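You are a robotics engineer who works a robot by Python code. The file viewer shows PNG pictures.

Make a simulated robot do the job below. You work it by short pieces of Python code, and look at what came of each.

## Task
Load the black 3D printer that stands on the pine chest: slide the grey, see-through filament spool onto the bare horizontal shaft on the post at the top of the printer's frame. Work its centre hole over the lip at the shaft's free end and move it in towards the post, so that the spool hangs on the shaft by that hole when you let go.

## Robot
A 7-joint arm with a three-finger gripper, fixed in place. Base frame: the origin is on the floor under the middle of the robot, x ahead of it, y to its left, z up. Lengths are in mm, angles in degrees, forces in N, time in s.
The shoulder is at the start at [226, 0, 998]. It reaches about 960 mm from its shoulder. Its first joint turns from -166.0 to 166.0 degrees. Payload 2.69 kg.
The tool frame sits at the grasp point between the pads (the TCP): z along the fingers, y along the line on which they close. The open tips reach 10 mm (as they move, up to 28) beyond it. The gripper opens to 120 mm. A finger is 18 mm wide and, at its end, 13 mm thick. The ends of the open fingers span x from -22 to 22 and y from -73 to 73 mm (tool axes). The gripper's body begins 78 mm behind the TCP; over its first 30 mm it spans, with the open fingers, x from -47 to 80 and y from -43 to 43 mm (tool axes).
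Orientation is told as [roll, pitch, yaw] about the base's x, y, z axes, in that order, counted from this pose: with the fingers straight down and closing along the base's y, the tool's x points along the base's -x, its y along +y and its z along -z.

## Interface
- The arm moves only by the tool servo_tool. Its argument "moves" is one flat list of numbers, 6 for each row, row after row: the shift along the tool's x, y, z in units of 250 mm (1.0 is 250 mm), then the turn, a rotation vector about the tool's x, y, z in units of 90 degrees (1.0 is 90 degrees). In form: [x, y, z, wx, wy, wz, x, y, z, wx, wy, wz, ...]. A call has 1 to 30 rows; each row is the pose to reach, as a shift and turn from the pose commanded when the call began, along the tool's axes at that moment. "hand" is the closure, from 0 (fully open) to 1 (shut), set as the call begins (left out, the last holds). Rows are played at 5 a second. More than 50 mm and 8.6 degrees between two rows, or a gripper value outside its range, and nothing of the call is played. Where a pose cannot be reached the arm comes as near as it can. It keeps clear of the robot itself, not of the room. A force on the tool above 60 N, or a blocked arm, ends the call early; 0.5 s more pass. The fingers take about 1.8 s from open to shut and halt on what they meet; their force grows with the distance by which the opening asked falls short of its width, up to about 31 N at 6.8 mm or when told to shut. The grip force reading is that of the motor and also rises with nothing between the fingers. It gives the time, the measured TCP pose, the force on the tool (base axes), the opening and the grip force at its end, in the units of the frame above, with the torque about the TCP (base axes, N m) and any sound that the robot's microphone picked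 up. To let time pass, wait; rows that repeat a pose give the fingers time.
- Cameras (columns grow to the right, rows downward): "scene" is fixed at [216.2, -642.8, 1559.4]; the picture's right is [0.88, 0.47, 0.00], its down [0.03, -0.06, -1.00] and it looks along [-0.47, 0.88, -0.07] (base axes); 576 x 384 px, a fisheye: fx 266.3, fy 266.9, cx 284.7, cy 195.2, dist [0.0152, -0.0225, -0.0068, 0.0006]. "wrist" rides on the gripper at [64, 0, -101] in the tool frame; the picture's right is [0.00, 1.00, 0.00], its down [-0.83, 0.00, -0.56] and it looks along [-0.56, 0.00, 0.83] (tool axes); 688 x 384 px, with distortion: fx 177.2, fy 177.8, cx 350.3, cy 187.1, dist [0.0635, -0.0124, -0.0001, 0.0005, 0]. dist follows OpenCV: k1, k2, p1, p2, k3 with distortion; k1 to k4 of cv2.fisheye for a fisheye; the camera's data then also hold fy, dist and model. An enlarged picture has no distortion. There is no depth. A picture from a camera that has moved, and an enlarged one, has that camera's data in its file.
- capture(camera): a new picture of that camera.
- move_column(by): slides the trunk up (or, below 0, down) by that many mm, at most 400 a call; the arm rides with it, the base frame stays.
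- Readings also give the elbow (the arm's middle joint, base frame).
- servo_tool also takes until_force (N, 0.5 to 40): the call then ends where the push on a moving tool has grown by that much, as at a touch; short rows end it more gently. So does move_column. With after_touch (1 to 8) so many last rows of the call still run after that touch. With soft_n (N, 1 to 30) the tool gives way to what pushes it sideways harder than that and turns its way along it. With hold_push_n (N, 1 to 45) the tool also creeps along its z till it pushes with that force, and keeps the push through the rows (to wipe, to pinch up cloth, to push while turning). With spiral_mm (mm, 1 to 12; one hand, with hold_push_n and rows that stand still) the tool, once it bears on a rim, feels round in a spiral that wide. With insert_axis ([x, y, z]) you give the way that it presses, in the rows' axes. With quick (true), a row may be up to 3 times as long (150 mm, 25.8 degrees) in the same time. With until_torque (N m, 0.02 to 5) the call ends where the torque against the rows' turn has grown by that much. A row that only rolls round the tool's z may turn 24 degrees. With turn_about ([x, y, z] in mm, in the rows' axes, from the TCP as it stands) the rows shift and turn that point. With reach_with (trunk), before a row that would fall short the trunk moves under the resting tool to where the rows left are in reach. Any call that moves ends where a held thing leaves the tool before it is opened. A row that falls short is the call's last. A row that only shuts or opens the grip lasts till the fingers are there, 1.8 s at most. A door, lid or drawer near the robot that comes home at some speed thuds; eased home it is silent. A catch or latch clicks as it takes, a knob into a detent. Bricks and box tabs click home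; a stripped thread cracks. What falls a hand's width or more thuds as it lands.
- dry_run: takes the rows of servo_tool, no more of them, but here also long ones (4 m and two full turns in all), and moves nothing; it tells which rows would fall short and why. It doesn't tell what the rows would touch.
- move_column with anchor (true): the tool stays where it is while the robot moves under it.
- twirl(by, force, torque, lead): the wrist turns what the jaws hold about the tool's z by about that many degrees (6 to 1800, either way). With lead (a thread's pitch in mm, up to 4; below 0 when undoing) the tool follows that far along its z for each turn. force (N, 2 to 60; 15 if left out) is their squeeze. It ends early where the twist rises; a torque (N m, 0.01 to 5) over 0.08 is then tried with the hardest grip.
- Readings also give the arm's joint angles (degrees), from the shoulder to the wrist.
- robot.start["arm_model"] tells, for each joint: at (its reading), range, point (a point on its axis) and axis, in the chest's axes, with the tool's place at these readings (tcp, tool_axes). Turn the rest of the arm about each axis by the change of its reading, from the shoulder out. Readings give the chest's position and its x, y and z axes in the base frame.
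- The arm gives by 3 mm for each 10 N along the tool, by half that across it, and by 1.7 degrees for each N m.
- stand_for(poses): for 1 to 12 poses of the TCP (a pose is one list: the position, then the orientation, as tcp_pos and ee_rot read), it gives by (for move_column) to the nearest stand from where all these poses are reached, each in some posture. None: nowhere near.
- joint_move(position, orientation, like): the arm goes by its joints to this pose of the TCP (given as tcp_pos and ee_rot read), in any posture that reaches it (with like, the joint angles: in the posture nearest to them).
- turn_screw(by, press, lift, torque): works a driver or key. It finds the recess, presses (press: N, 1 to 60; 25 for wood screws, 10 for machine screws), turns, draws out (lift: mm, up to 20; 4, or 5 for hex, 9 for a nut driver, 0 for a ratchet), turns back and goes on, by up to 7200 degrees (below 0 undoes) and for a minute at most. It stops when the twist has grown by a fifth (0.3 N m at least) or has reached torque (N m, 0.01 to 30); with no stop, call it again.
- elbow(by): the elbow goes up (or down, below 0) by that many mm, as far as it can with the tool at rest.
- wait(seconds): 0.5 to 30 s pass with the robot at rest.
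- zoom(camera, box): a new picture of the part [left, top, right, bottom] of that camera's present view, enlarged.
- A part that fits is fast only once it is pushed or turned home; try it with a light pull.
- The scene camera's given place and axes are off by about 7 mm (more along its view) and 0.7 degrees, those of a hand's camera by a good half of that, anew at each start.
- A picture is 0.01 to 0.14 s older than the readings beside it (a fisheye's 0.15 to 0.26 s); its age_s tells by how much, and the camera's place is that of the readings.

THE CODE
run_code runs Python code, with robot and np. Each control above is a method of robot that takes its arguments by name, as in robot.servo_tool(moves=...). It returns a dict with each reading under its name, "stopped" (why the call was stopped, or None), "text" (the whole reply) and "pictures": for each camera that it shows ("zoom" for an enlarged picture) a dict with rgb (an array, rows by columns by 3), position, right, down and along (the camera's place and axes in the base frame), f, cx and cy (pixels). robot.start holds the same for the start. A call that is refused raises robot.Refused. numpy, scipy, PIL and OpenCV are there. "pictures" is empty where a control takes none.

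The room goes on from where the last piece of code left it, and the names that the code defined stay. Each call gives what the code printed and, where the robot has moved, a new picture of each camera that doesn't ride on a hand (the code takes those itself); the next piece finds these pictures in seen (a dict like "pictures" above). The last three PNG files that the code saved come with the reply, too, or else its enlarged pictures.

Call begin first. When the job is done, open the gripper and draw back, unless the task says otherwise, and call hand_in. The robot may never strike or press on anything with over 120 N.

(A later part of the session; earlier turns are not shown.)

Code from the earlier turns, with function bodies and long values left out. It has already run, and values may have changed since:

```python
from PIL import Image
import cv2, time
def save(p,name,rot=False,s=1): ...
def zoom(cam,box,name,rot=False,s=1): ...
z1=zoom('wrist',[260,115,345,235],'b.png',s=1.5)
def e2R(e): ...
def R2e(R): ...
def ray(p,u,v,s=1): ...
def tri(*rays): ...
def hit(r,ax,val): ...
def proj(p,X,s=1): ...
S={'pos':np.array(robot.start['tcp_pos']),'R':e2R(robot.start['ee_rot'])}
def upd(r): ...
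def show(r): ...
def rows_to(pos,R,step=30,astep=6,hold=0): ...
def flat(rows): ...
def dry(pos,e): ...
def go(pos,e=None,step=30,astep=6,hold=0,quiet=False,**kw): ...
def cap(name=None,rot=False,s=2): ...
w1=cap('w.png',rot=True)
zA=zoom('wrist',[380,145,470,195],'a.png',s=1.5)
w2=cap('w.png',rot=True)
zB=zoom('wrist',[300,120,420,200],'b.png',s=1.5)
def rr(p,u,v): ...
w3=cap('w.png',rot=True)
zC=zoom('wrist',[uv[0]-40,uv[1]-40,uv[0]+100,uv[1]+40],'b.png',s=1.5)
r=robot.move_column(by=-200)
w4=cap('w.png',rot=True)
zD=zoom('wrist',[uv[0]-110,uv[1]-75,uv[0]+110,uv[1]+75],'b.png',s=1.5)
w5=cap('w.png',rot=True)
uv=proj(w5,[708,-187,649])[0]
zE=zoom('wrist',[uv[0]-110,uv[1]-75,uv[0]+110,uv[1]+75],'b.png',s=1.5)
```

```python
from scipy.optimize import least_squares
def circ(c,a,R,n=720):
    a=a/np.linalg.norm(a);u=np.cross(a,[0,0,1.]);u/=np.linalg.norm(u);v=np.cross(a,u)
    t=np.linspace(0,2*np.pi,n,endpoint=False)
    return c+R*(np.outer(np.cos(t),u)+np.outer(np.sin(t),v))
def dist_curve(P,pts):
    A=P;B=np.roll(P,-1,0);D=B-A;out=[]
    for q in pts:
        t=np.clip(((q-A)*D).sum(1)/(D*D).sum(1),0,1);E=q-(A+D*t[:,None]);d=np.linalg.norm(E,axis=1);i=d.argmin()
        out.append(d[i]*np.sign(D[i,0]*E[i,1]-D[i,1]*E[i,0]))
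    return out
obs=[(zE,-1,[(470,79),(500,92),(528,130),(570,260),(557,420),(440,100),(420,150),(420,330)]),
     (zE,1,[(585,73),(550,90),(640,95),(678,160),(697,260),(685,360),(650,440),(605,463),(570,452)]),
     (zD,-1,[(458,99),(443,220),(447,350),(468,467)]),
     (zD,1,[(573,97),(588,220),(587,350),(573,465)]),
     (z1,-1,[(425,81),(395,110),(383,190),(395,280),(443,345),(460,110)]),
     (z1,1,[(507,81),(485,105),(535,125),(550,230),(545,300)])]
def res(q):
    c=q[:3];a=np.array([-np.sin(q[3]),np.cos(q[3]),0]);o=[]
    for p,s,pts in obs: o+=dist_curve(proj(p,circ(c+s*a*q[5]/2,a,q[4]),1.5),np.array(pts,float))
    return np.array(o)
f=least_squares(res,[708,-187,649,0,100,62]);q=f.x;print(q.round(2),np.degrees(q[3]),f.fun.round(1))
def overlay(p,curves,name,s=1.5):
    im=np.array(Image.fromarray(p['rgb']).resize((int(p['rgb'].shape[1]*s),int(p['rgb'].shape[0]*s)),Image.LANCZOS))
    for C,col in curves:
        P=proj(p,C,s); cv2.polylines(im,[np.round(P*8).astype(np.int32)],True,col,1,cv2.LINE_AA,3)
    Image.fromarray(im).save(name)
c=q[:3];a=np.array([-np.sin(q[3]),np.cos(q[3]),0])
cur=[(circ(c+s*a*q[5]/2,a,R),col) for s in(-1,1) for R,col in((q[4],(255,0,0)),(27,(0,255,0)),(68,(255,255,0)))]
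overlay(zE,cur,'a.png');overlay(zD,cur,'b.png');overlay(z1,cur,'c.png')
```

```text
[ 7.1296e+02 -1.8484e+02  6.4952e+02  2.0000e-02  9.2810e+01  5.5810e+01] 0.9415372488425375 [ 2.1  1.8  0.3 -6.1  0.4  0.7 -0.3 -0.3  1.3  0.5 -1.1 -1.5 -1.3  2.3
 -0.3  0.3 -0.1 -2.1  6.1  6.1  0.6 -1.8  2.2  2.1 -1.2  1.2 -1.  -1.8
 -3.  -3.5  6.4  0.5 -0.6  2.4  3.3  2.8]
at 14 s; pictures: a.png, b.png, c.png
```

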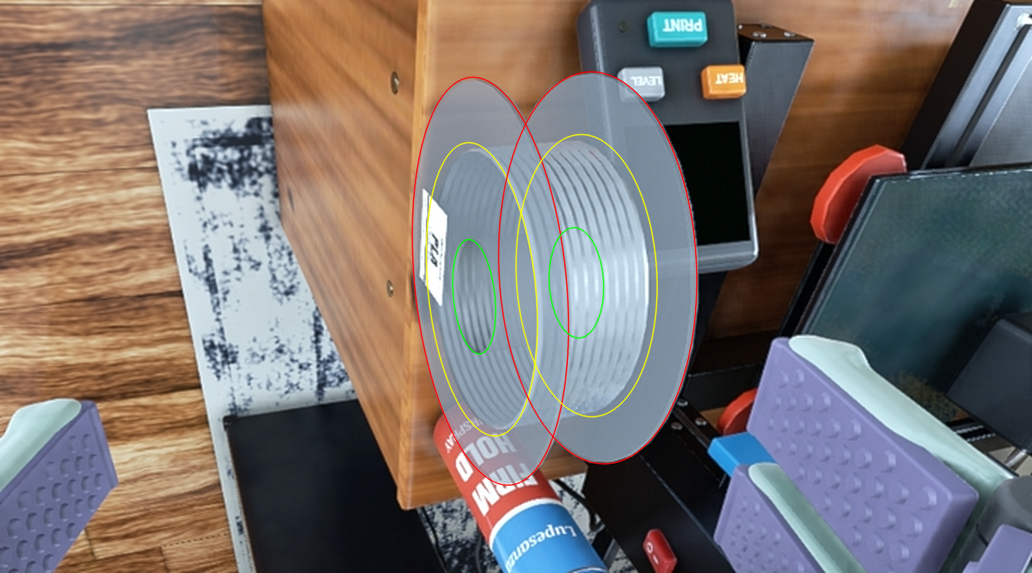

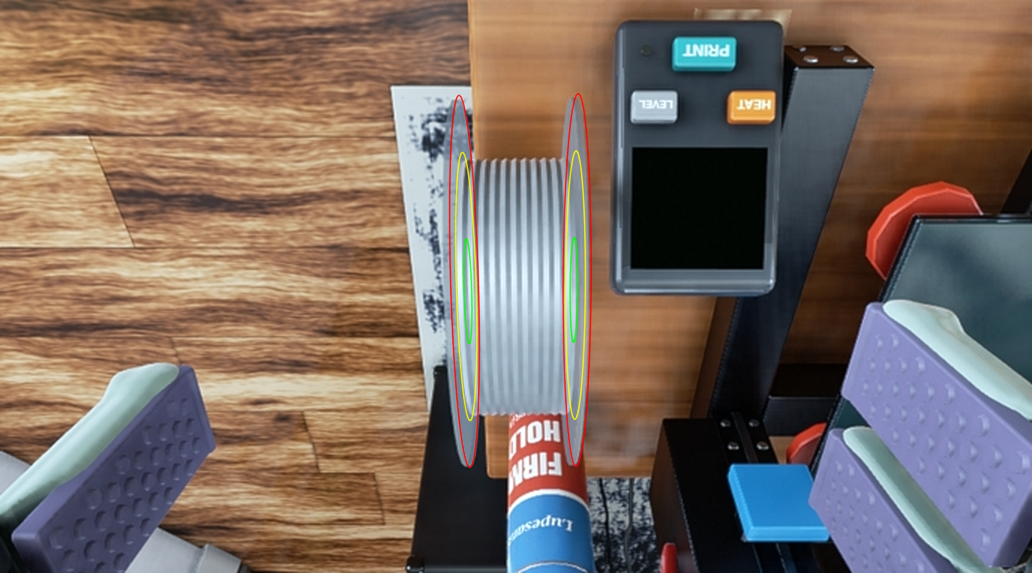

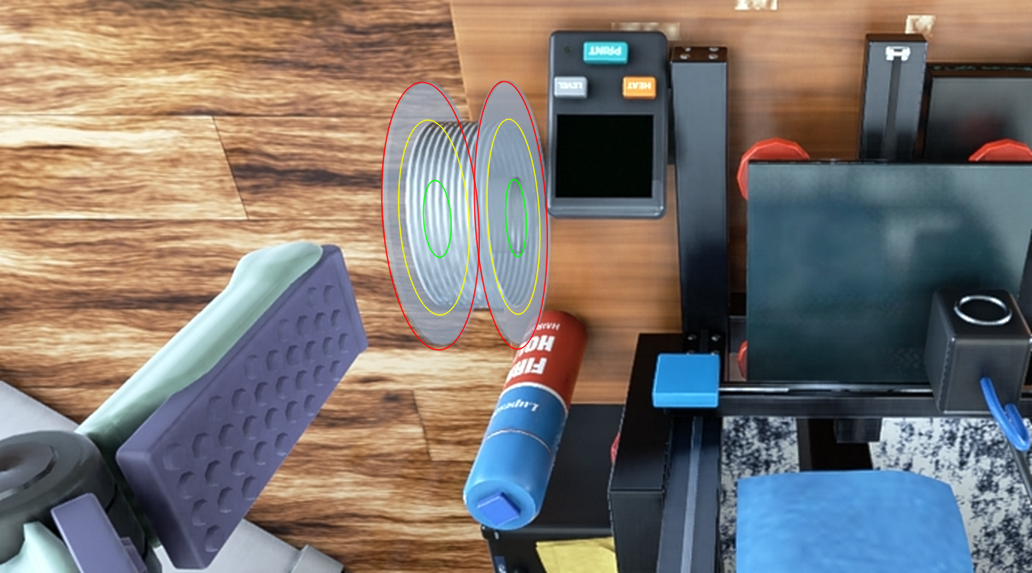

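```python
print('panel top',tri(ray(zD,615,292,1.5),ray(z1,550,214,1.5)),tri(ray(zD,775,292,1.5),ray(z1,664,214,1.5),ray(zE,757,262,1.5)))
print('desk corner',tri(rr(w1,747,377),rr(w2,838,363),rr(w3,860,333)))
print('box corner',tri(rr(w1,610,369),rr(w2,686,356),rr(w3,688,308)))
print('blue',tri(ray(zD,745,541,1.5),ray(z1,654,406,1.5)))
for pt in(-20,-30,-40,-50):
    print(pt,robot.stand_for(poses=[[852,y,1215,0,pt,0] for y in(60,120,175)])['text'],'|',robot.stand_for(poses=[[713,-185,z,0,pt,0] for z in(717,800,880)])['text'])
```

```text
panel top (array([ 712.9, -133.9,  646.8]), [2.1, 2.1]) (array([707.3, -51.9, 657.4]), [1.7, 2.0, 0.9])
desk corner (array([ 969.8,  -66.2, 1184.7]), [2.1, 1.3, 1.1])
box corner (array([1025.2,  123.6, 1193.1]), [0.2, 1.0, 0.8])
blue (array([821.3, -58.9, 728.8]), [2.1, 2.1])
-20 by: None | by: 0.0
-30 by: 200.0 | by: 0.0
-40 by: 200.0 | by: 0.0
-50 by: 200.0 | by: 0.0
at 14 s; pictures: scene
```

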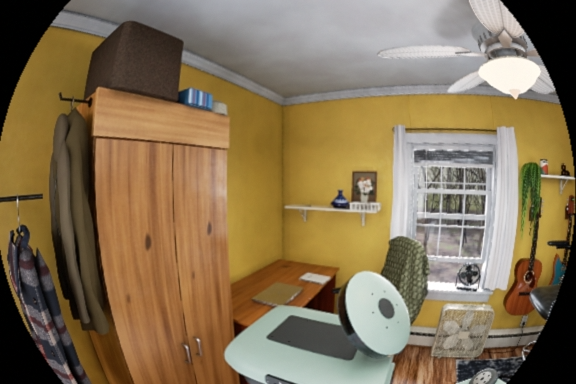

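```python
print([hit(rr(w3,u,v),2,1185) for u,v in[(855,333),(760,323),(680,315),(600,306),(520,297)]])
go([620,-185,860],[0,-25,0.9])
go([660,-185,790],[0,-40,0.9],step=20)
w6=cap('w.png',rot=True)
uv=proj(w6,c)[0];print(uv)
zF=zoom('wrist',[170,0,530,200],'b.png',s=1.5)
overlay(zF,cur,'b.png')
```

```text
[array([ 966.4,  -59. , 1185. ]), array([ 996.8,   39.3, 1185. ]), array([1022.9,  134.3, 1185. ]), array([1053.9,  240.2, 1185. ]), array([1086.2,  356.3, 1185. ])]
t 15.1 pos [620.0, -183.4, 858.8] rot [0.0, -25.2, 1.0] F [0.2, -0.2, 0.2] T [0.02, 0.02, 0.0] w 119.9 g 0.0 
  J [-35.7, 115.1, 58.9, 115.7, 78.8, 103.4, 93.5] elbow [504.7, 158.4, 967.9] trunk [-375.0, 238.0] stopped None
  > joints allow a turn about the tool's z of: [80.0, -260.0]
t 16.3 pos [659.9, -185.4, 789.8] rot [-0.3, -39.5, 1.1] F [-0.6, 0.8, 0.3] T [0.03, 0.0, 0.01] w 119.9 g 0.1 
  J [-37.5, 112.8, 70.0, 127.4, 99.5, 94.0, 86.4] elbow [505.0, 174.5, 951.0] trunk [-375.0, 238.0] stopped None
  > joints allow a turn about the tool's z of: [80.0, -260.0]
[350.23294155  81.92295111]
at 16 s; pictures: scene, w.png, b.png
```

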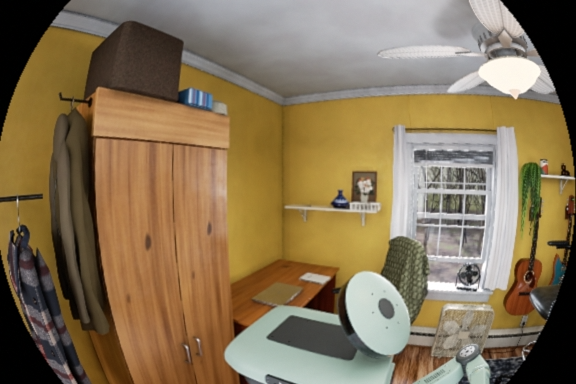

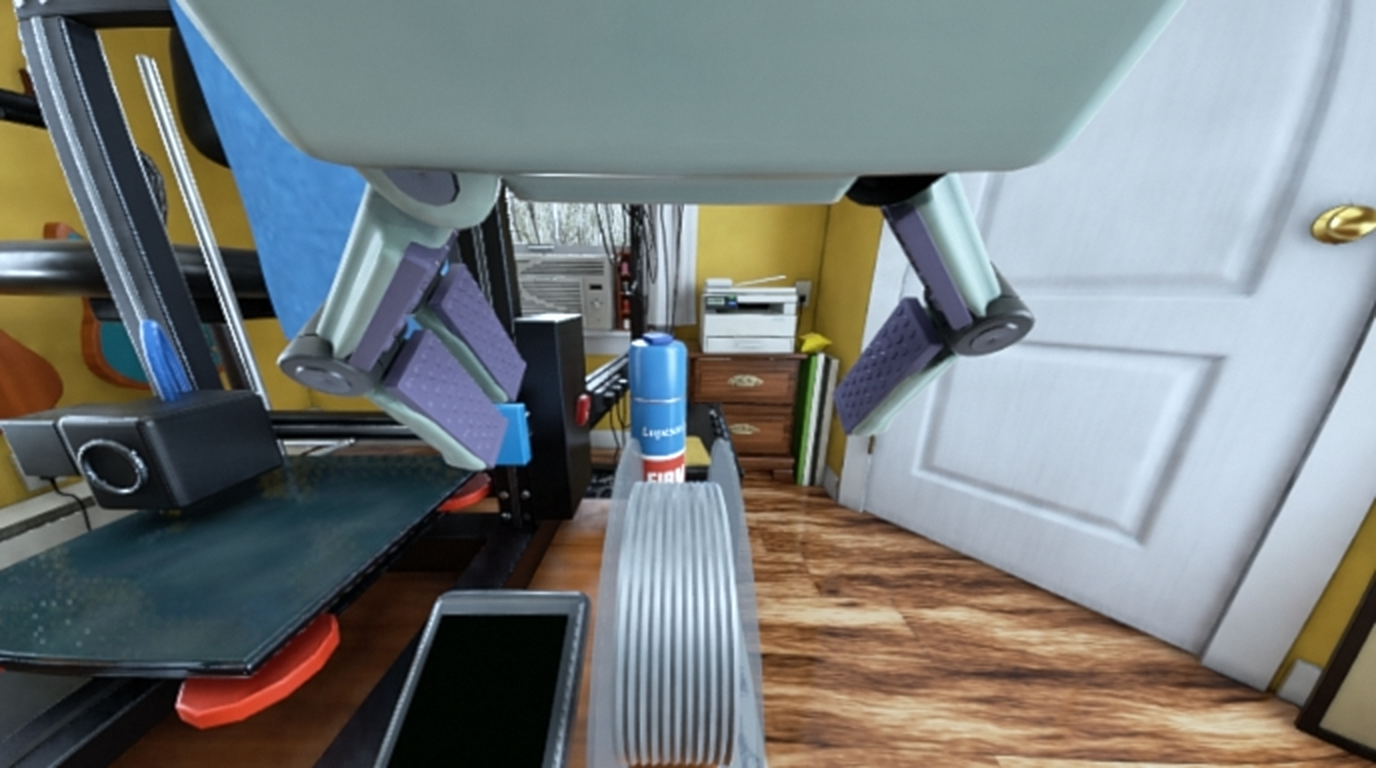

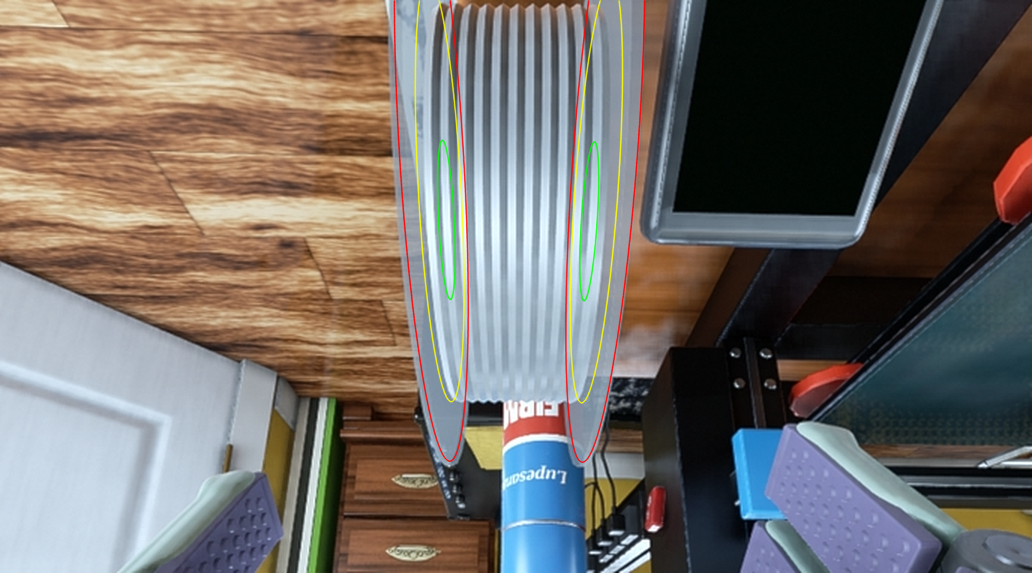

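```python
go([710,-185.7,716],[0,-40,0.9],step=10,hand=0.2,until_force=5,hold=1)
w7=cap('w.png',rot=True)
```

```text
t 20.3 pos [708.6, -184.8, 714.9] rot [0.1, -39.9, 1.0] F [0.4, 0.1, -0.2] T [-0.01, 0.02, -0.01] w 95.9 g 0.1 
  J [-35.9, 107.4, 82.3, 125.3, 111.3, 87.7, 86.7] elbow [523.3, 171.5, 910.6] trunk [-375.0, 238.0] stopped None
  > joints allow a turn about the tool's z of: [90.0, -270.0]
at 20 s; pictures: scene, w.png
```

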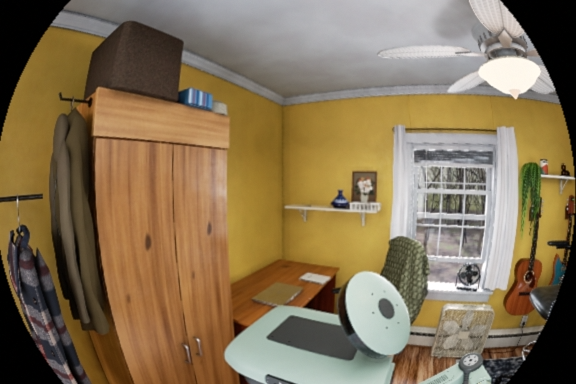

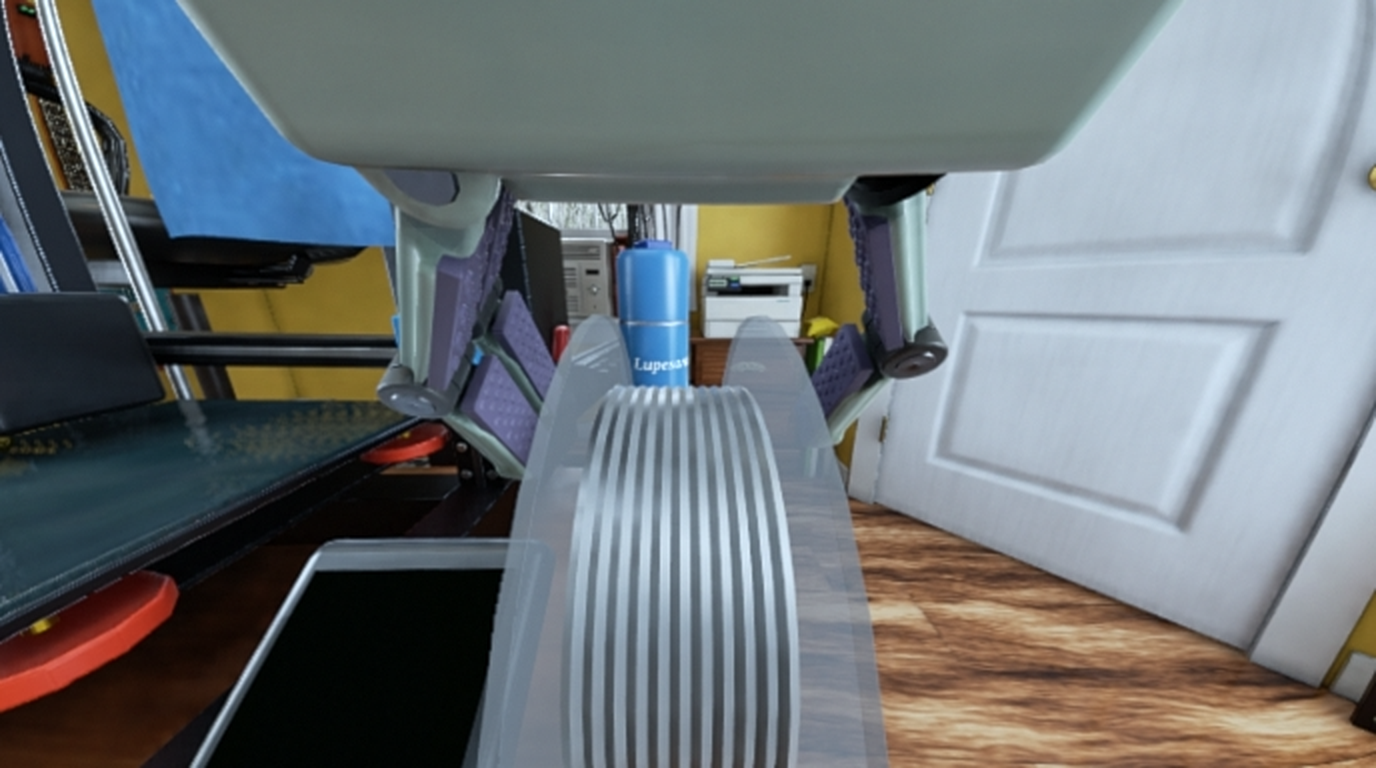

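```python
def hand(h,n=3):
    r=robot.servo_tool(moves=[0.0]*6*n,hand=h);upd(r);show(r);return r
hand(0.44)
w8=cap('a.png',rot=True)
hand(0.52)
hand(1.0,4)
w9=cap('w.png',rot=True)
```

```text
t 21.4 pos [708.5, -184.8, 714.9] rot [0.4, -40.3, 0.8] F [0.3, 0.3, -0.3] T [0.03, 0.02, 0.0] w 66.8 g 0.1 
  J [-35.8, 107.6, 82.5, 125.5, 111.8, 87.8, 86.5] elbow [521.9, 171.8, 910.2] trunk [-375.0, 238.0] stopped None
  > mean force: [0.02, -0.07, 0.03]
  > joints allow a turn about the tool's z of: [90.0, -270.0]
t 22.4 pos [708.6, -184.9, 716.1] rot [0.3, -40.3, 0.8] F [0.9, -2.0, 1.6] T [-0.09, 0.01, 0.01] w 58.0 g 1.0 
  J [-35.8, 107.6, 82.4, 125.6, 111.7, 87.8, 86.4] elbow [524.8, 170.9, 905.8] trunk [-375.0, 238.0] stopped None
  > mean force: [0.16, -1.44, 0.31]
  > joints allow a turn about the tool's z of: [90.0, -270.0]
t 23.8 pos [708.6, -185.2, 716.0] rot [0.3, -40.3, 0.8] F [-0.4, -1.4, 0.5] T [0.04, 0.0, 0.01] w 58.0 g 29.1 
  J [-35.8, 107.6, 82.4, 125.6, 111.7, 87.8, 86.4] elbow [521.8, 171.3, 909.6] trunk [-375.0, 238.0] stopped None
  > mean force: [0.01, -1.39, 0.31]
  > joints allow a turn about the tool's z of: [90.0, -270.0]
at 24 s; pictures: scene, a.png, w.png
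```

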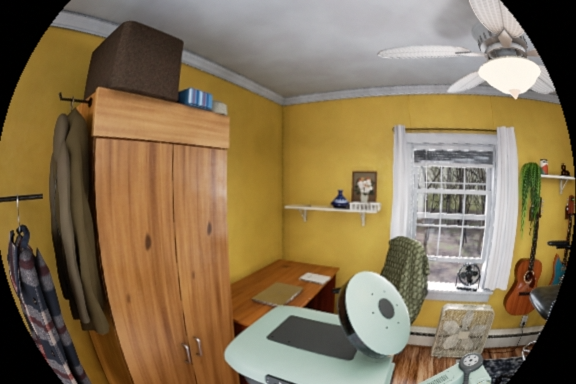

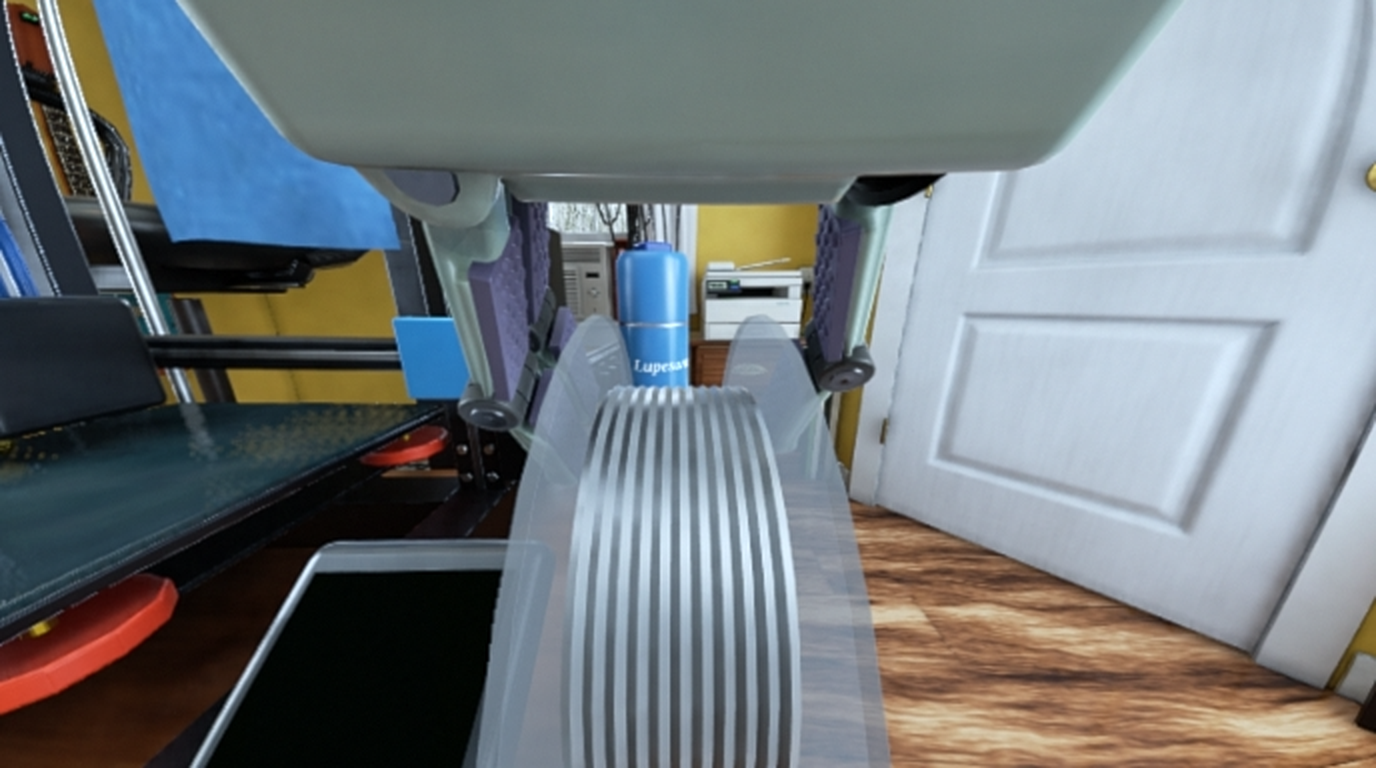

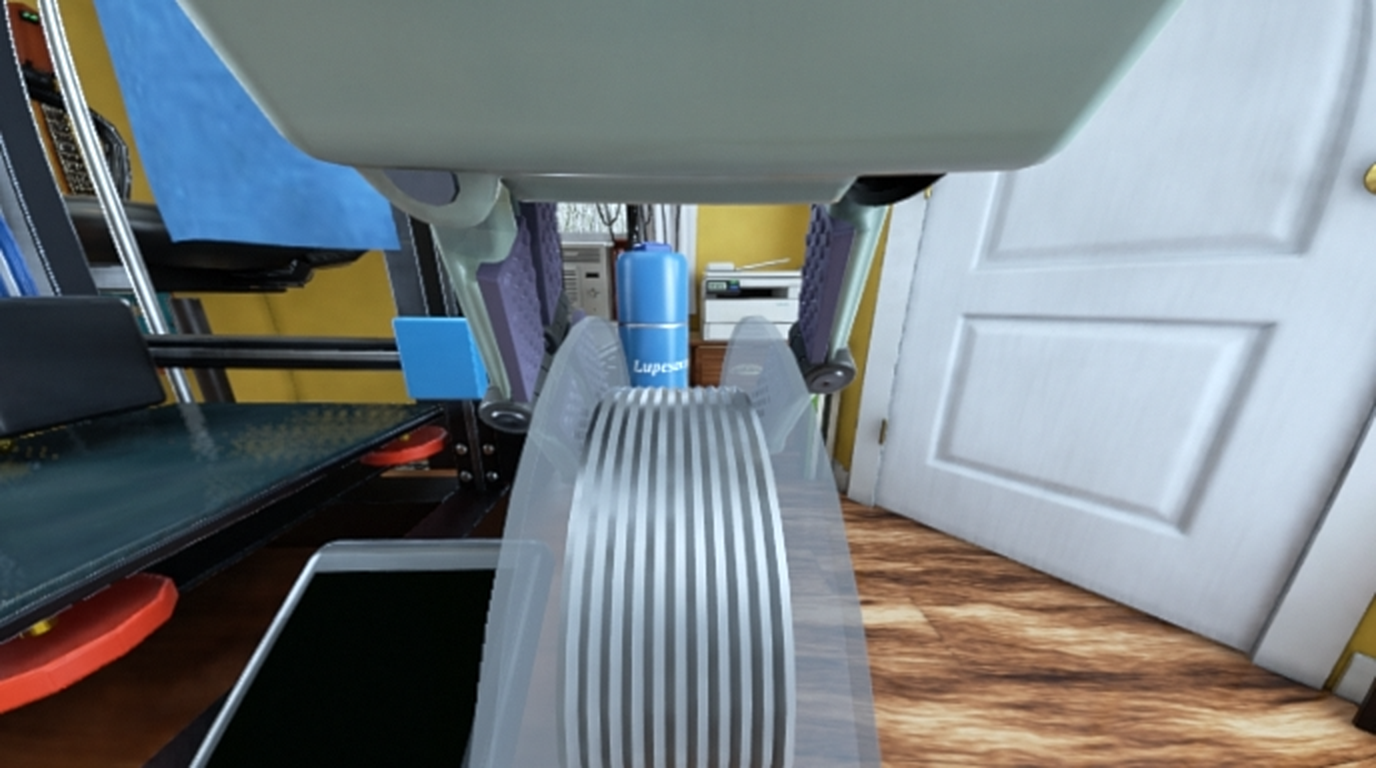

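```python
gp=S['pos'].copy();gR=S['R'].copy()
c_tool=gR.T@(c+[0,-0.3,0]-gp);print(c_tool)
go(gp+[0,0,25],step=5,hold=4)
w10=cap('a.png',rot=True)
```

```text
[39.67615795 -0.28390677 53.52214822]
t 25.7 pos [708.8, -184.8, 741.0] rot [0.3, -40.3, 0.9] F [0.0, 0.7, -7.4] T [0.01, -0.01, -0.05] w 58.0 g 29.4 
  J [-36.3, 109.2, 79.4, 124.2, 108.6, 88.5, 88.4] elbow [518.6, 171.0, 922.2] trunk [-375.0, 238.0] stopped None
  > mean force: [-0.59, 0.18, -7.22]
  > joints allow a turn about the tool's z of: [80.0, -270.0]
at 26 s; pictures: scene, a.png
```

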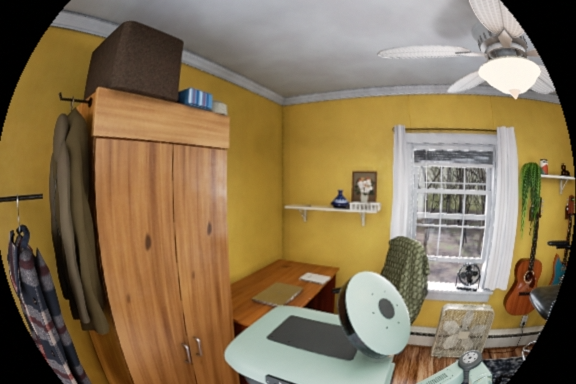

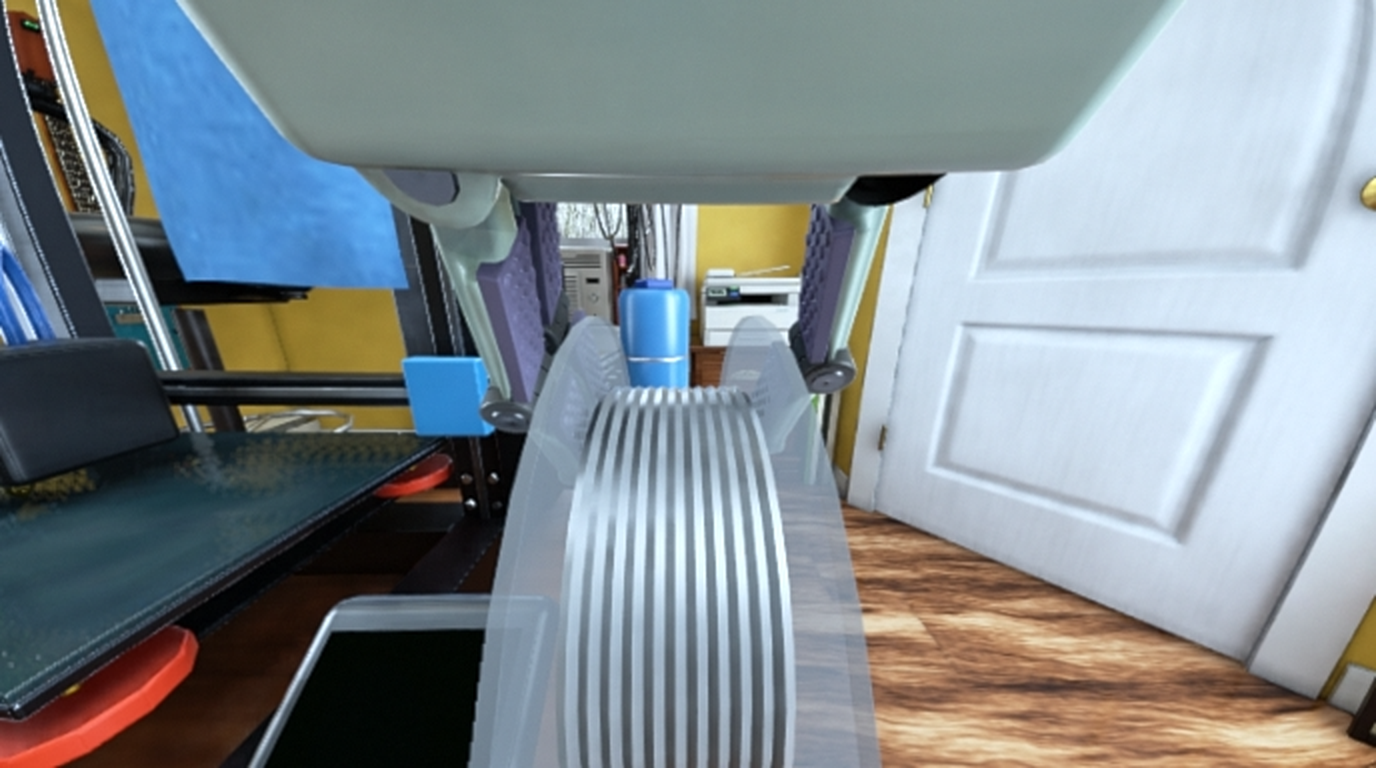

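```python
go([700,-185,800],[0,-40,0.5],step=12)
go([670,-185,880],[0,-40,0],step=15)
r=robot.move_column(by=236);upd(r);show(r)
w11=cap('a.png',rot=True)
dry([690,70,1212],[0,-40,0])
```

```text
t 27.1 pos [701.1, -184.2, 800.2] rot [-0.1, -39.9, 0.6] F [0.2, -0.6, -7.2] T [0.0, -0.02, -0.01] w 58.0 g 29.7 
  J [-36.6, 110.4, 70.7, 121.1, 102.6, 93.5, 93.2] elbow [510.8, 175.0, 934.0] trunk [-375.0, 238.0] stopped None
  > joints allow a turn about the tool's z of: [80.0, -270.0]
t 28.7 pos [669.9, -183.1, 879.6] rot [-0.1, -40.0, 0.1] F [0.3, 0.7, -7.2] T [0.03, 0.01, 0.04] w 58.0 g 29.6 
  J [-37.1, 116.3, 60.7, 117.4, 93.2, 98.7, 96.1] elbow [495.8, 167.5, 973.1] trunk [-375.0, 238.0] stopped None
  > joints allow a turn about the tool's z of: [70.0, -270.0]
t 32.2 pos [671.7, -184.1, 1114.4] rot [-0.1, -40.0, 0.1] F [-0.2, 0.1, -7.5] T [-0.03, -0.03, 0.03] w 58.0 g 29.7 
  J [-36.9, 115.8, 60.6, 117.6, 93.6, 99.2, 96.1] elbow [499.1, 166.6, 1207.0] trunk [-611.0, 2.0] stopped None
every row is in reach
at 32 s; pictures: scene, a.png
```

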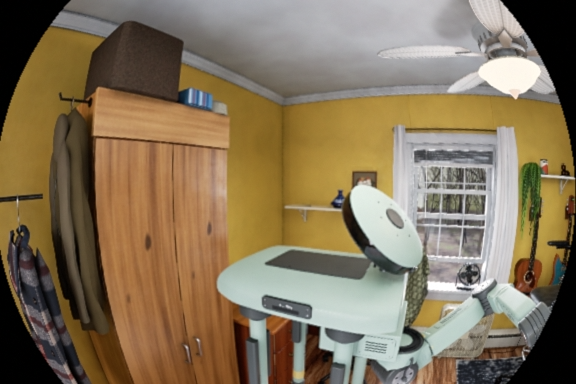

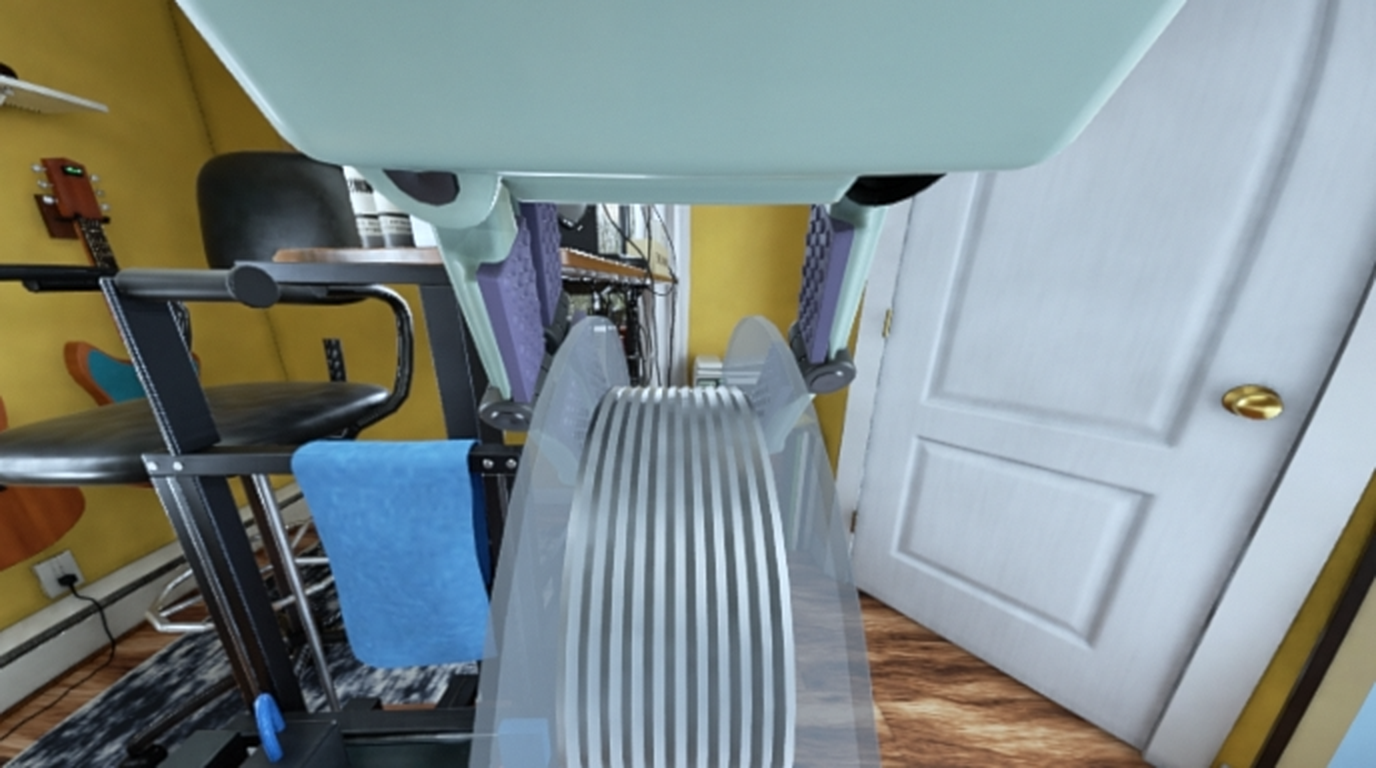

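```python
lip=np.array([851.5,136.4,1145.5]);base=np.array([852,220,1145.5]);Y=np.array([0,1.,0])
def shaft_curves(lip=lip,base=base): return [(circ(lip,Y,15.5),(255,0,0)),(circ(base,Y,11.5),(255,0,0))]
uv=proj(w11,lip)[0]
zG=zoom('wrist',[uv[0]-30,uv[1]-30,uv[0]+90,uv[1]+30],'a.png',s=1.5);overlay(zG,shaft_curves(),'a.png')
go([690,60,1212],[0,-40,0],step=20)
w12=cap('w.png',rot=True)
uv=proj(w12,lip)[0]
zH=zoom('wrist',[uv[0]-30,uv[1]-30,uv[0]+90,uv[1]+30],'b.png',s=1.5);overlay(zH,shaft_curves(),'b.png')
dry([848,60,1212],[0,-40,0])
dry([848,185,1212],[0,-40,0])
```

```text
t 35.5 pos [688.9, 60.9, 1209.6] rot [-0.1, -40.0, 0.1] F [-0.1, -0.3, -7.5] T [-0.01, 0.0, 0.0] w 58.0 g 30.0 
  J [-66.4, 107.6, 42.2, 108.3, 86.9, 101.3, 132.3] elbow [382.6, 296.4, 1165.9] trunk [-611.0, 2.0] stopped None
  > joints allow a turn about the tool's z of: [40.0, -300.0]
every row is in reach
every row is in reach
at 35 s; pictures: scene, a.png, w.png, b.png
```

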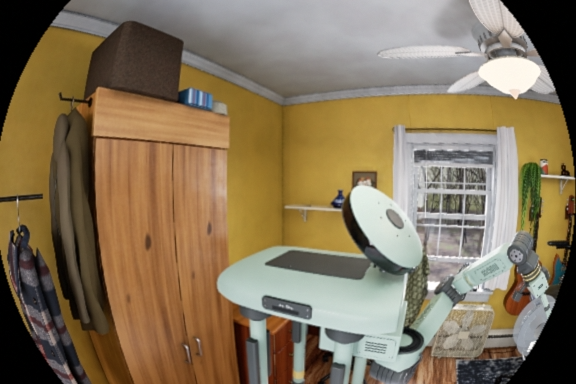

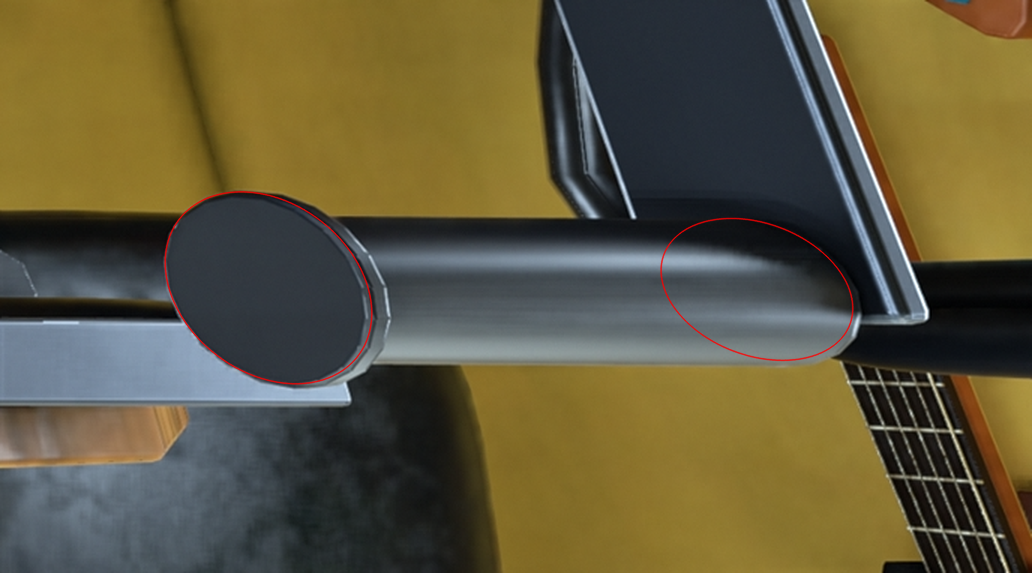

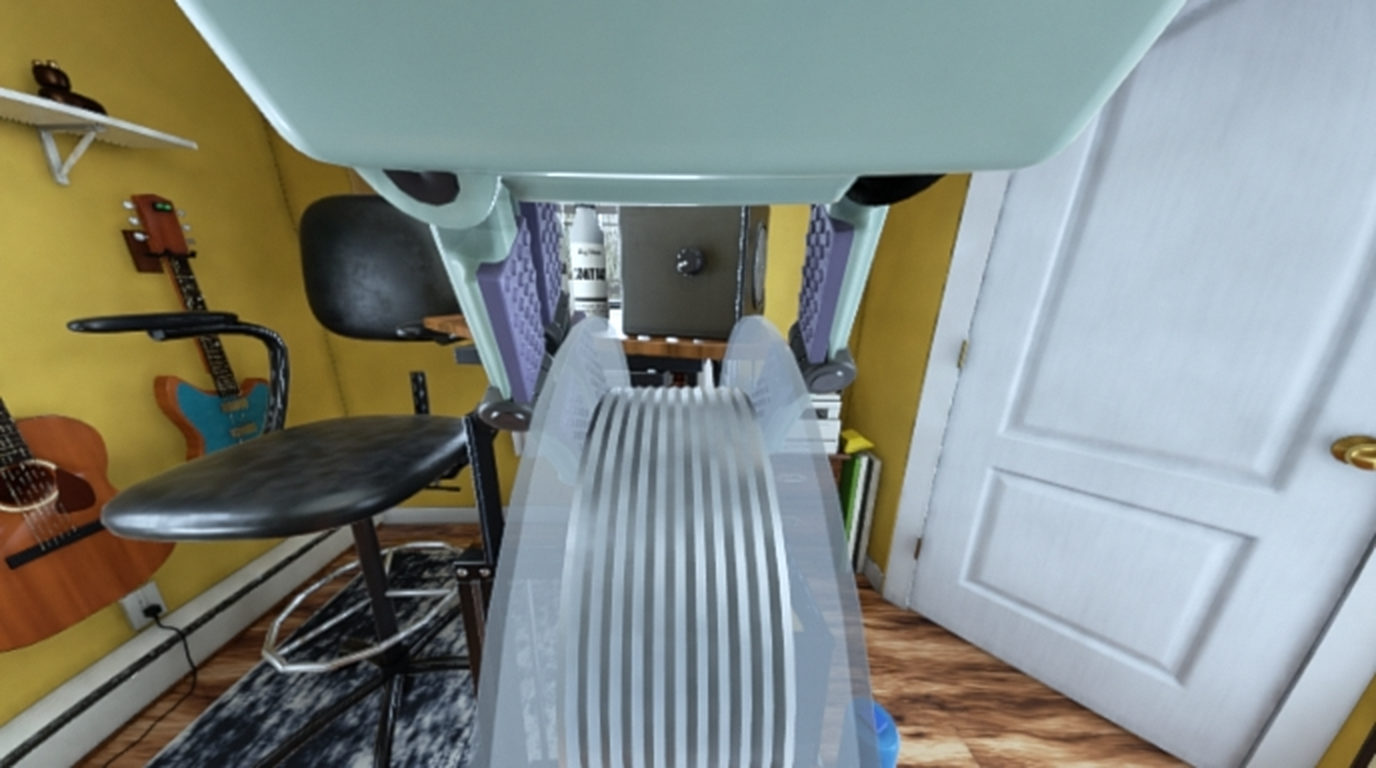

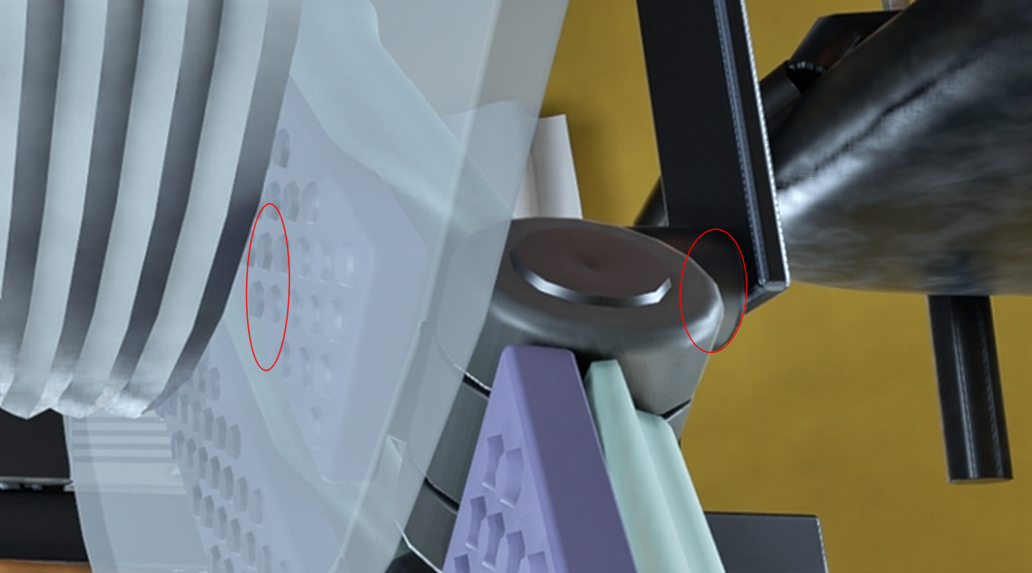

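```python
Rp=e2R([0,-40,0]);off=Rp@c_tool;print(off)
tgt=lambda y,dz=0:np.array([851.7,y,1145.5+dz])-off
go([770,70,1215],Rp,step=15)
go(tgt(75),Rp,step=8,until_force=5,hold=2)
def spool_curves():
    cc=S['pos']+S['R']@c_tool;aa=S['R'][:,1]
    return [(circ(cc+s*aa*29,aa,R),col) for s in(-1,1) for R,col in((92.8,(255,0,255)),(27,(0,255,0)),(65,(255,255,0)))]
w13=cap('w.png',rot=True)
zI=zoom('wrist',[230,0,590,240],'a.png',s=1.5);overlay(zI,shaft_curves()+spool_curves(),'a.png')
sI=zoom('scene',[490,270,576,384],'b.png',s=1.5);overlay(sI,shaft_curves()+spool_curves(),'b.png')
```

```text
[  4.0096734   -0.28390677 -66.50368696]
t 37.1 pos [770.2, 66.6, 1218.4] rot [-0.1, -40.0, 0.1] F [-0.5, -0.8, -7.1] T [0.01, 0.04, 0.02] w 58.0 g 29.7 
  J [-59.4, 110.0, 49.8, 94.5, 92.0, 96.7, 139.8] elbow [413.0, 272.3, 1179.5] trunk [-611.0, 2.0] stopped None
  > joints allow a turn about the tool's z of: [30.0, -310.0]
t 41.5 pos [847.6, 76.6, 1212.0] rot [-0.1, -39.9, -0.4] F [0.7, 0.7, -6.7] T [0.03, 0.01, 0.0] w 58.0 g 29.3 
  J [-51.7, 110.9, 56.6, 80.0, 95.8, 91.8, 148.0] elbow [452.5, 236.6, 1180.2] trunk [-611.0, 2.0] stopped None
  > mean force: [-0.06, 0.34, -7.04]
  > joints allow a turn about the tool's z of: [20.0, -330.0]
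at 41 s; pictures: scene, w.png, a.png, b.png
```

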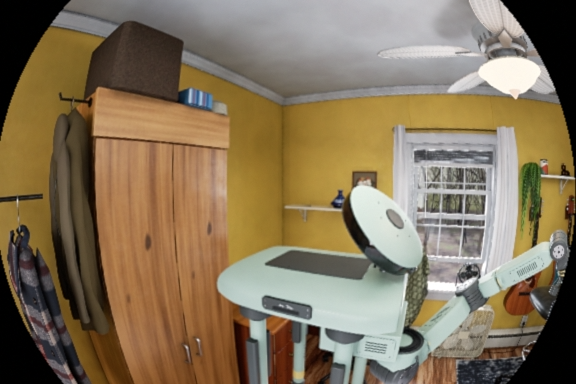

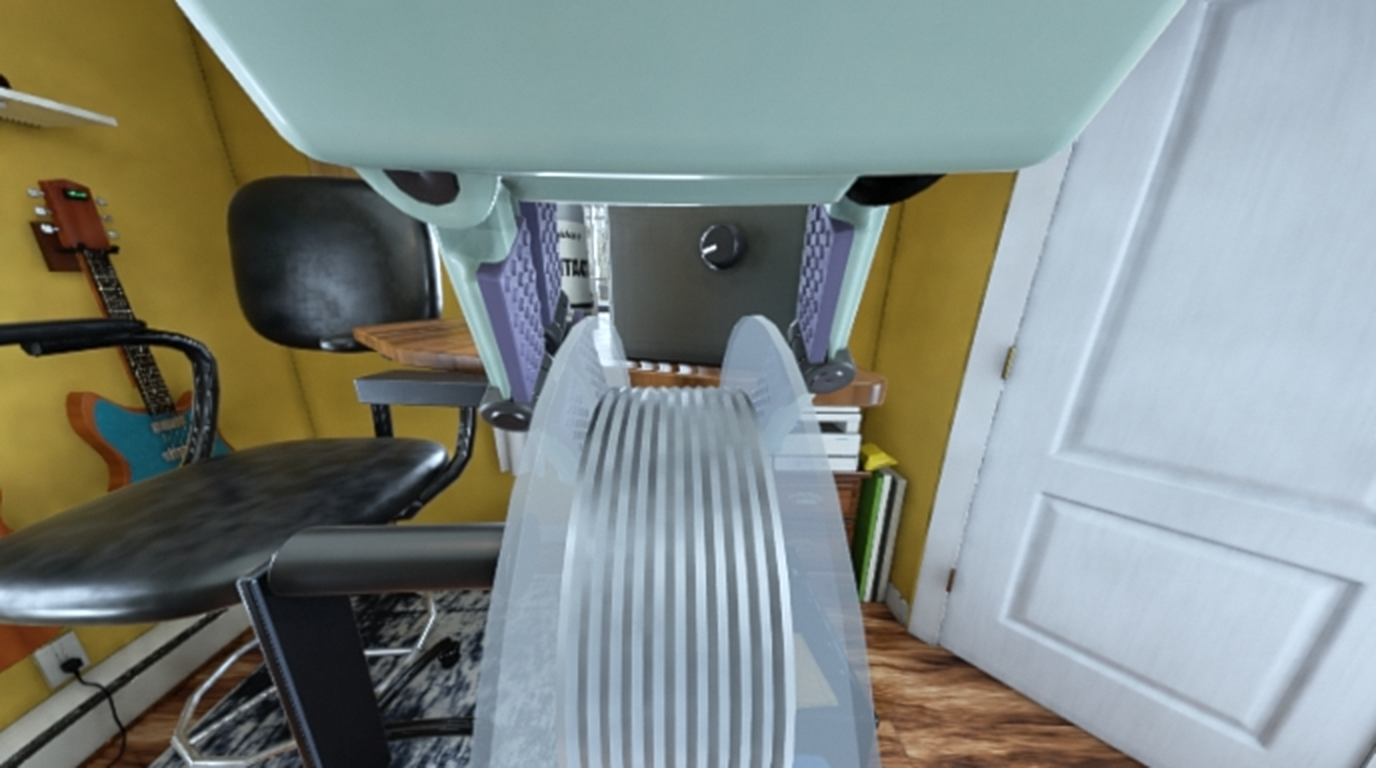

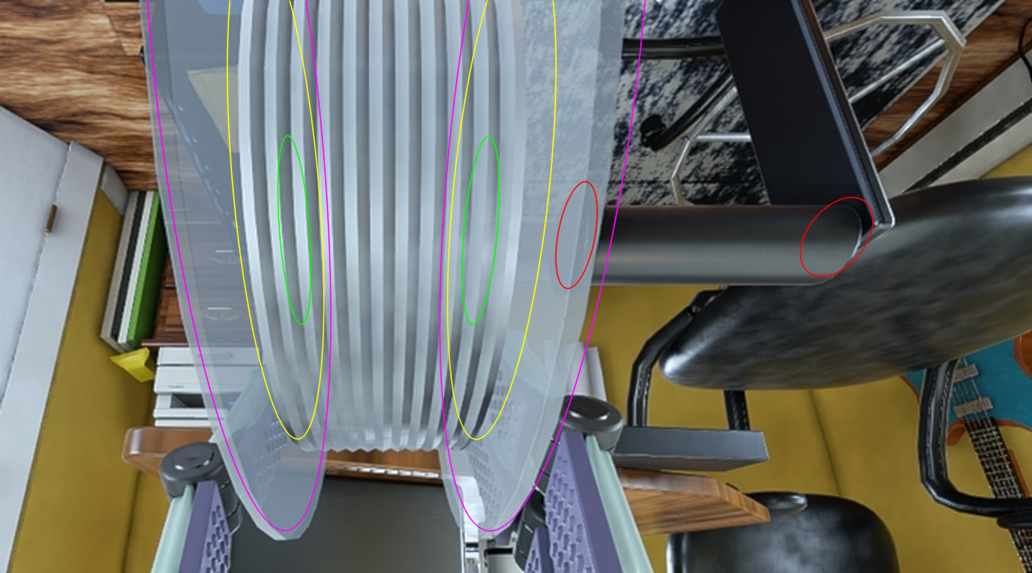

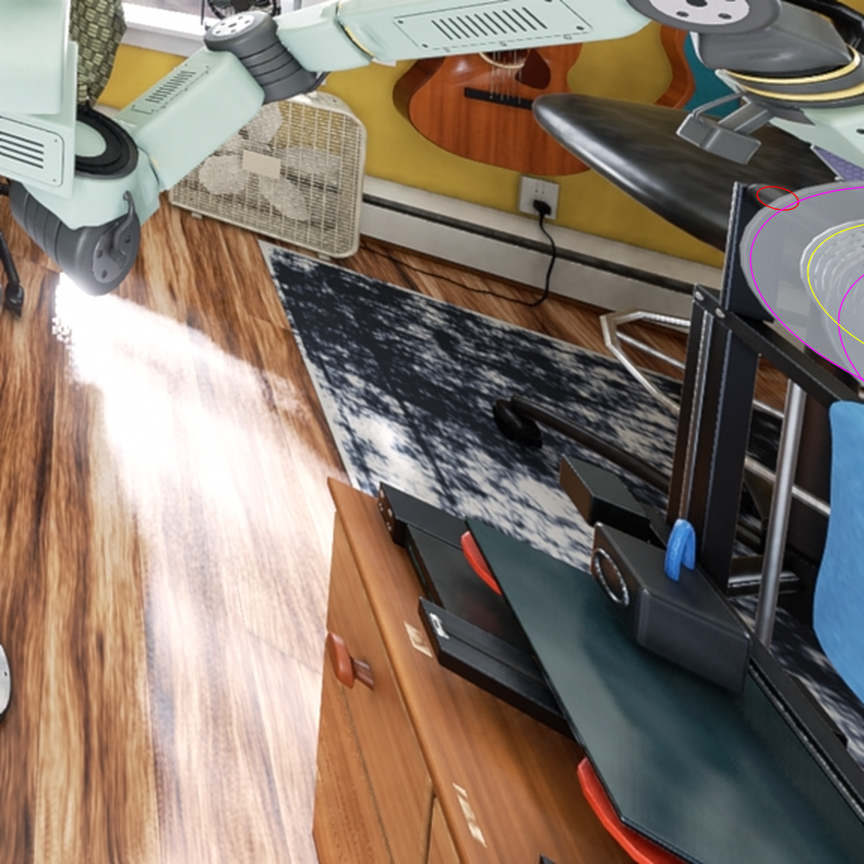

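```python
go(tgt(128,-0.5)+[-0.5,0,0],Rp,step=4,until_force=4,hold=2)
w14=cap('w.png',rot=True)
```

```text
t 44.6 pos [847.8, 129.7, 1209.4] rot [0.1, -40.1, -0.2] F [-0.2, -0.9, -7.9] T [-0.02, 0.0, 0.02] w 58.0 g 29.5 
  J [-55.0, 108.7, 54.9, 77.9, 96.5, 91.7, 153.8] elbow [442.2, 255.0, 1169.1] trunk [-611.0, 2.0] stopped None
  > mean force: [0.02, 0.25, -7.22]
  > joints allow a turn about the tool's z of: [10.0, -330.0]
at 45 s; pictures: scene, w.png
```

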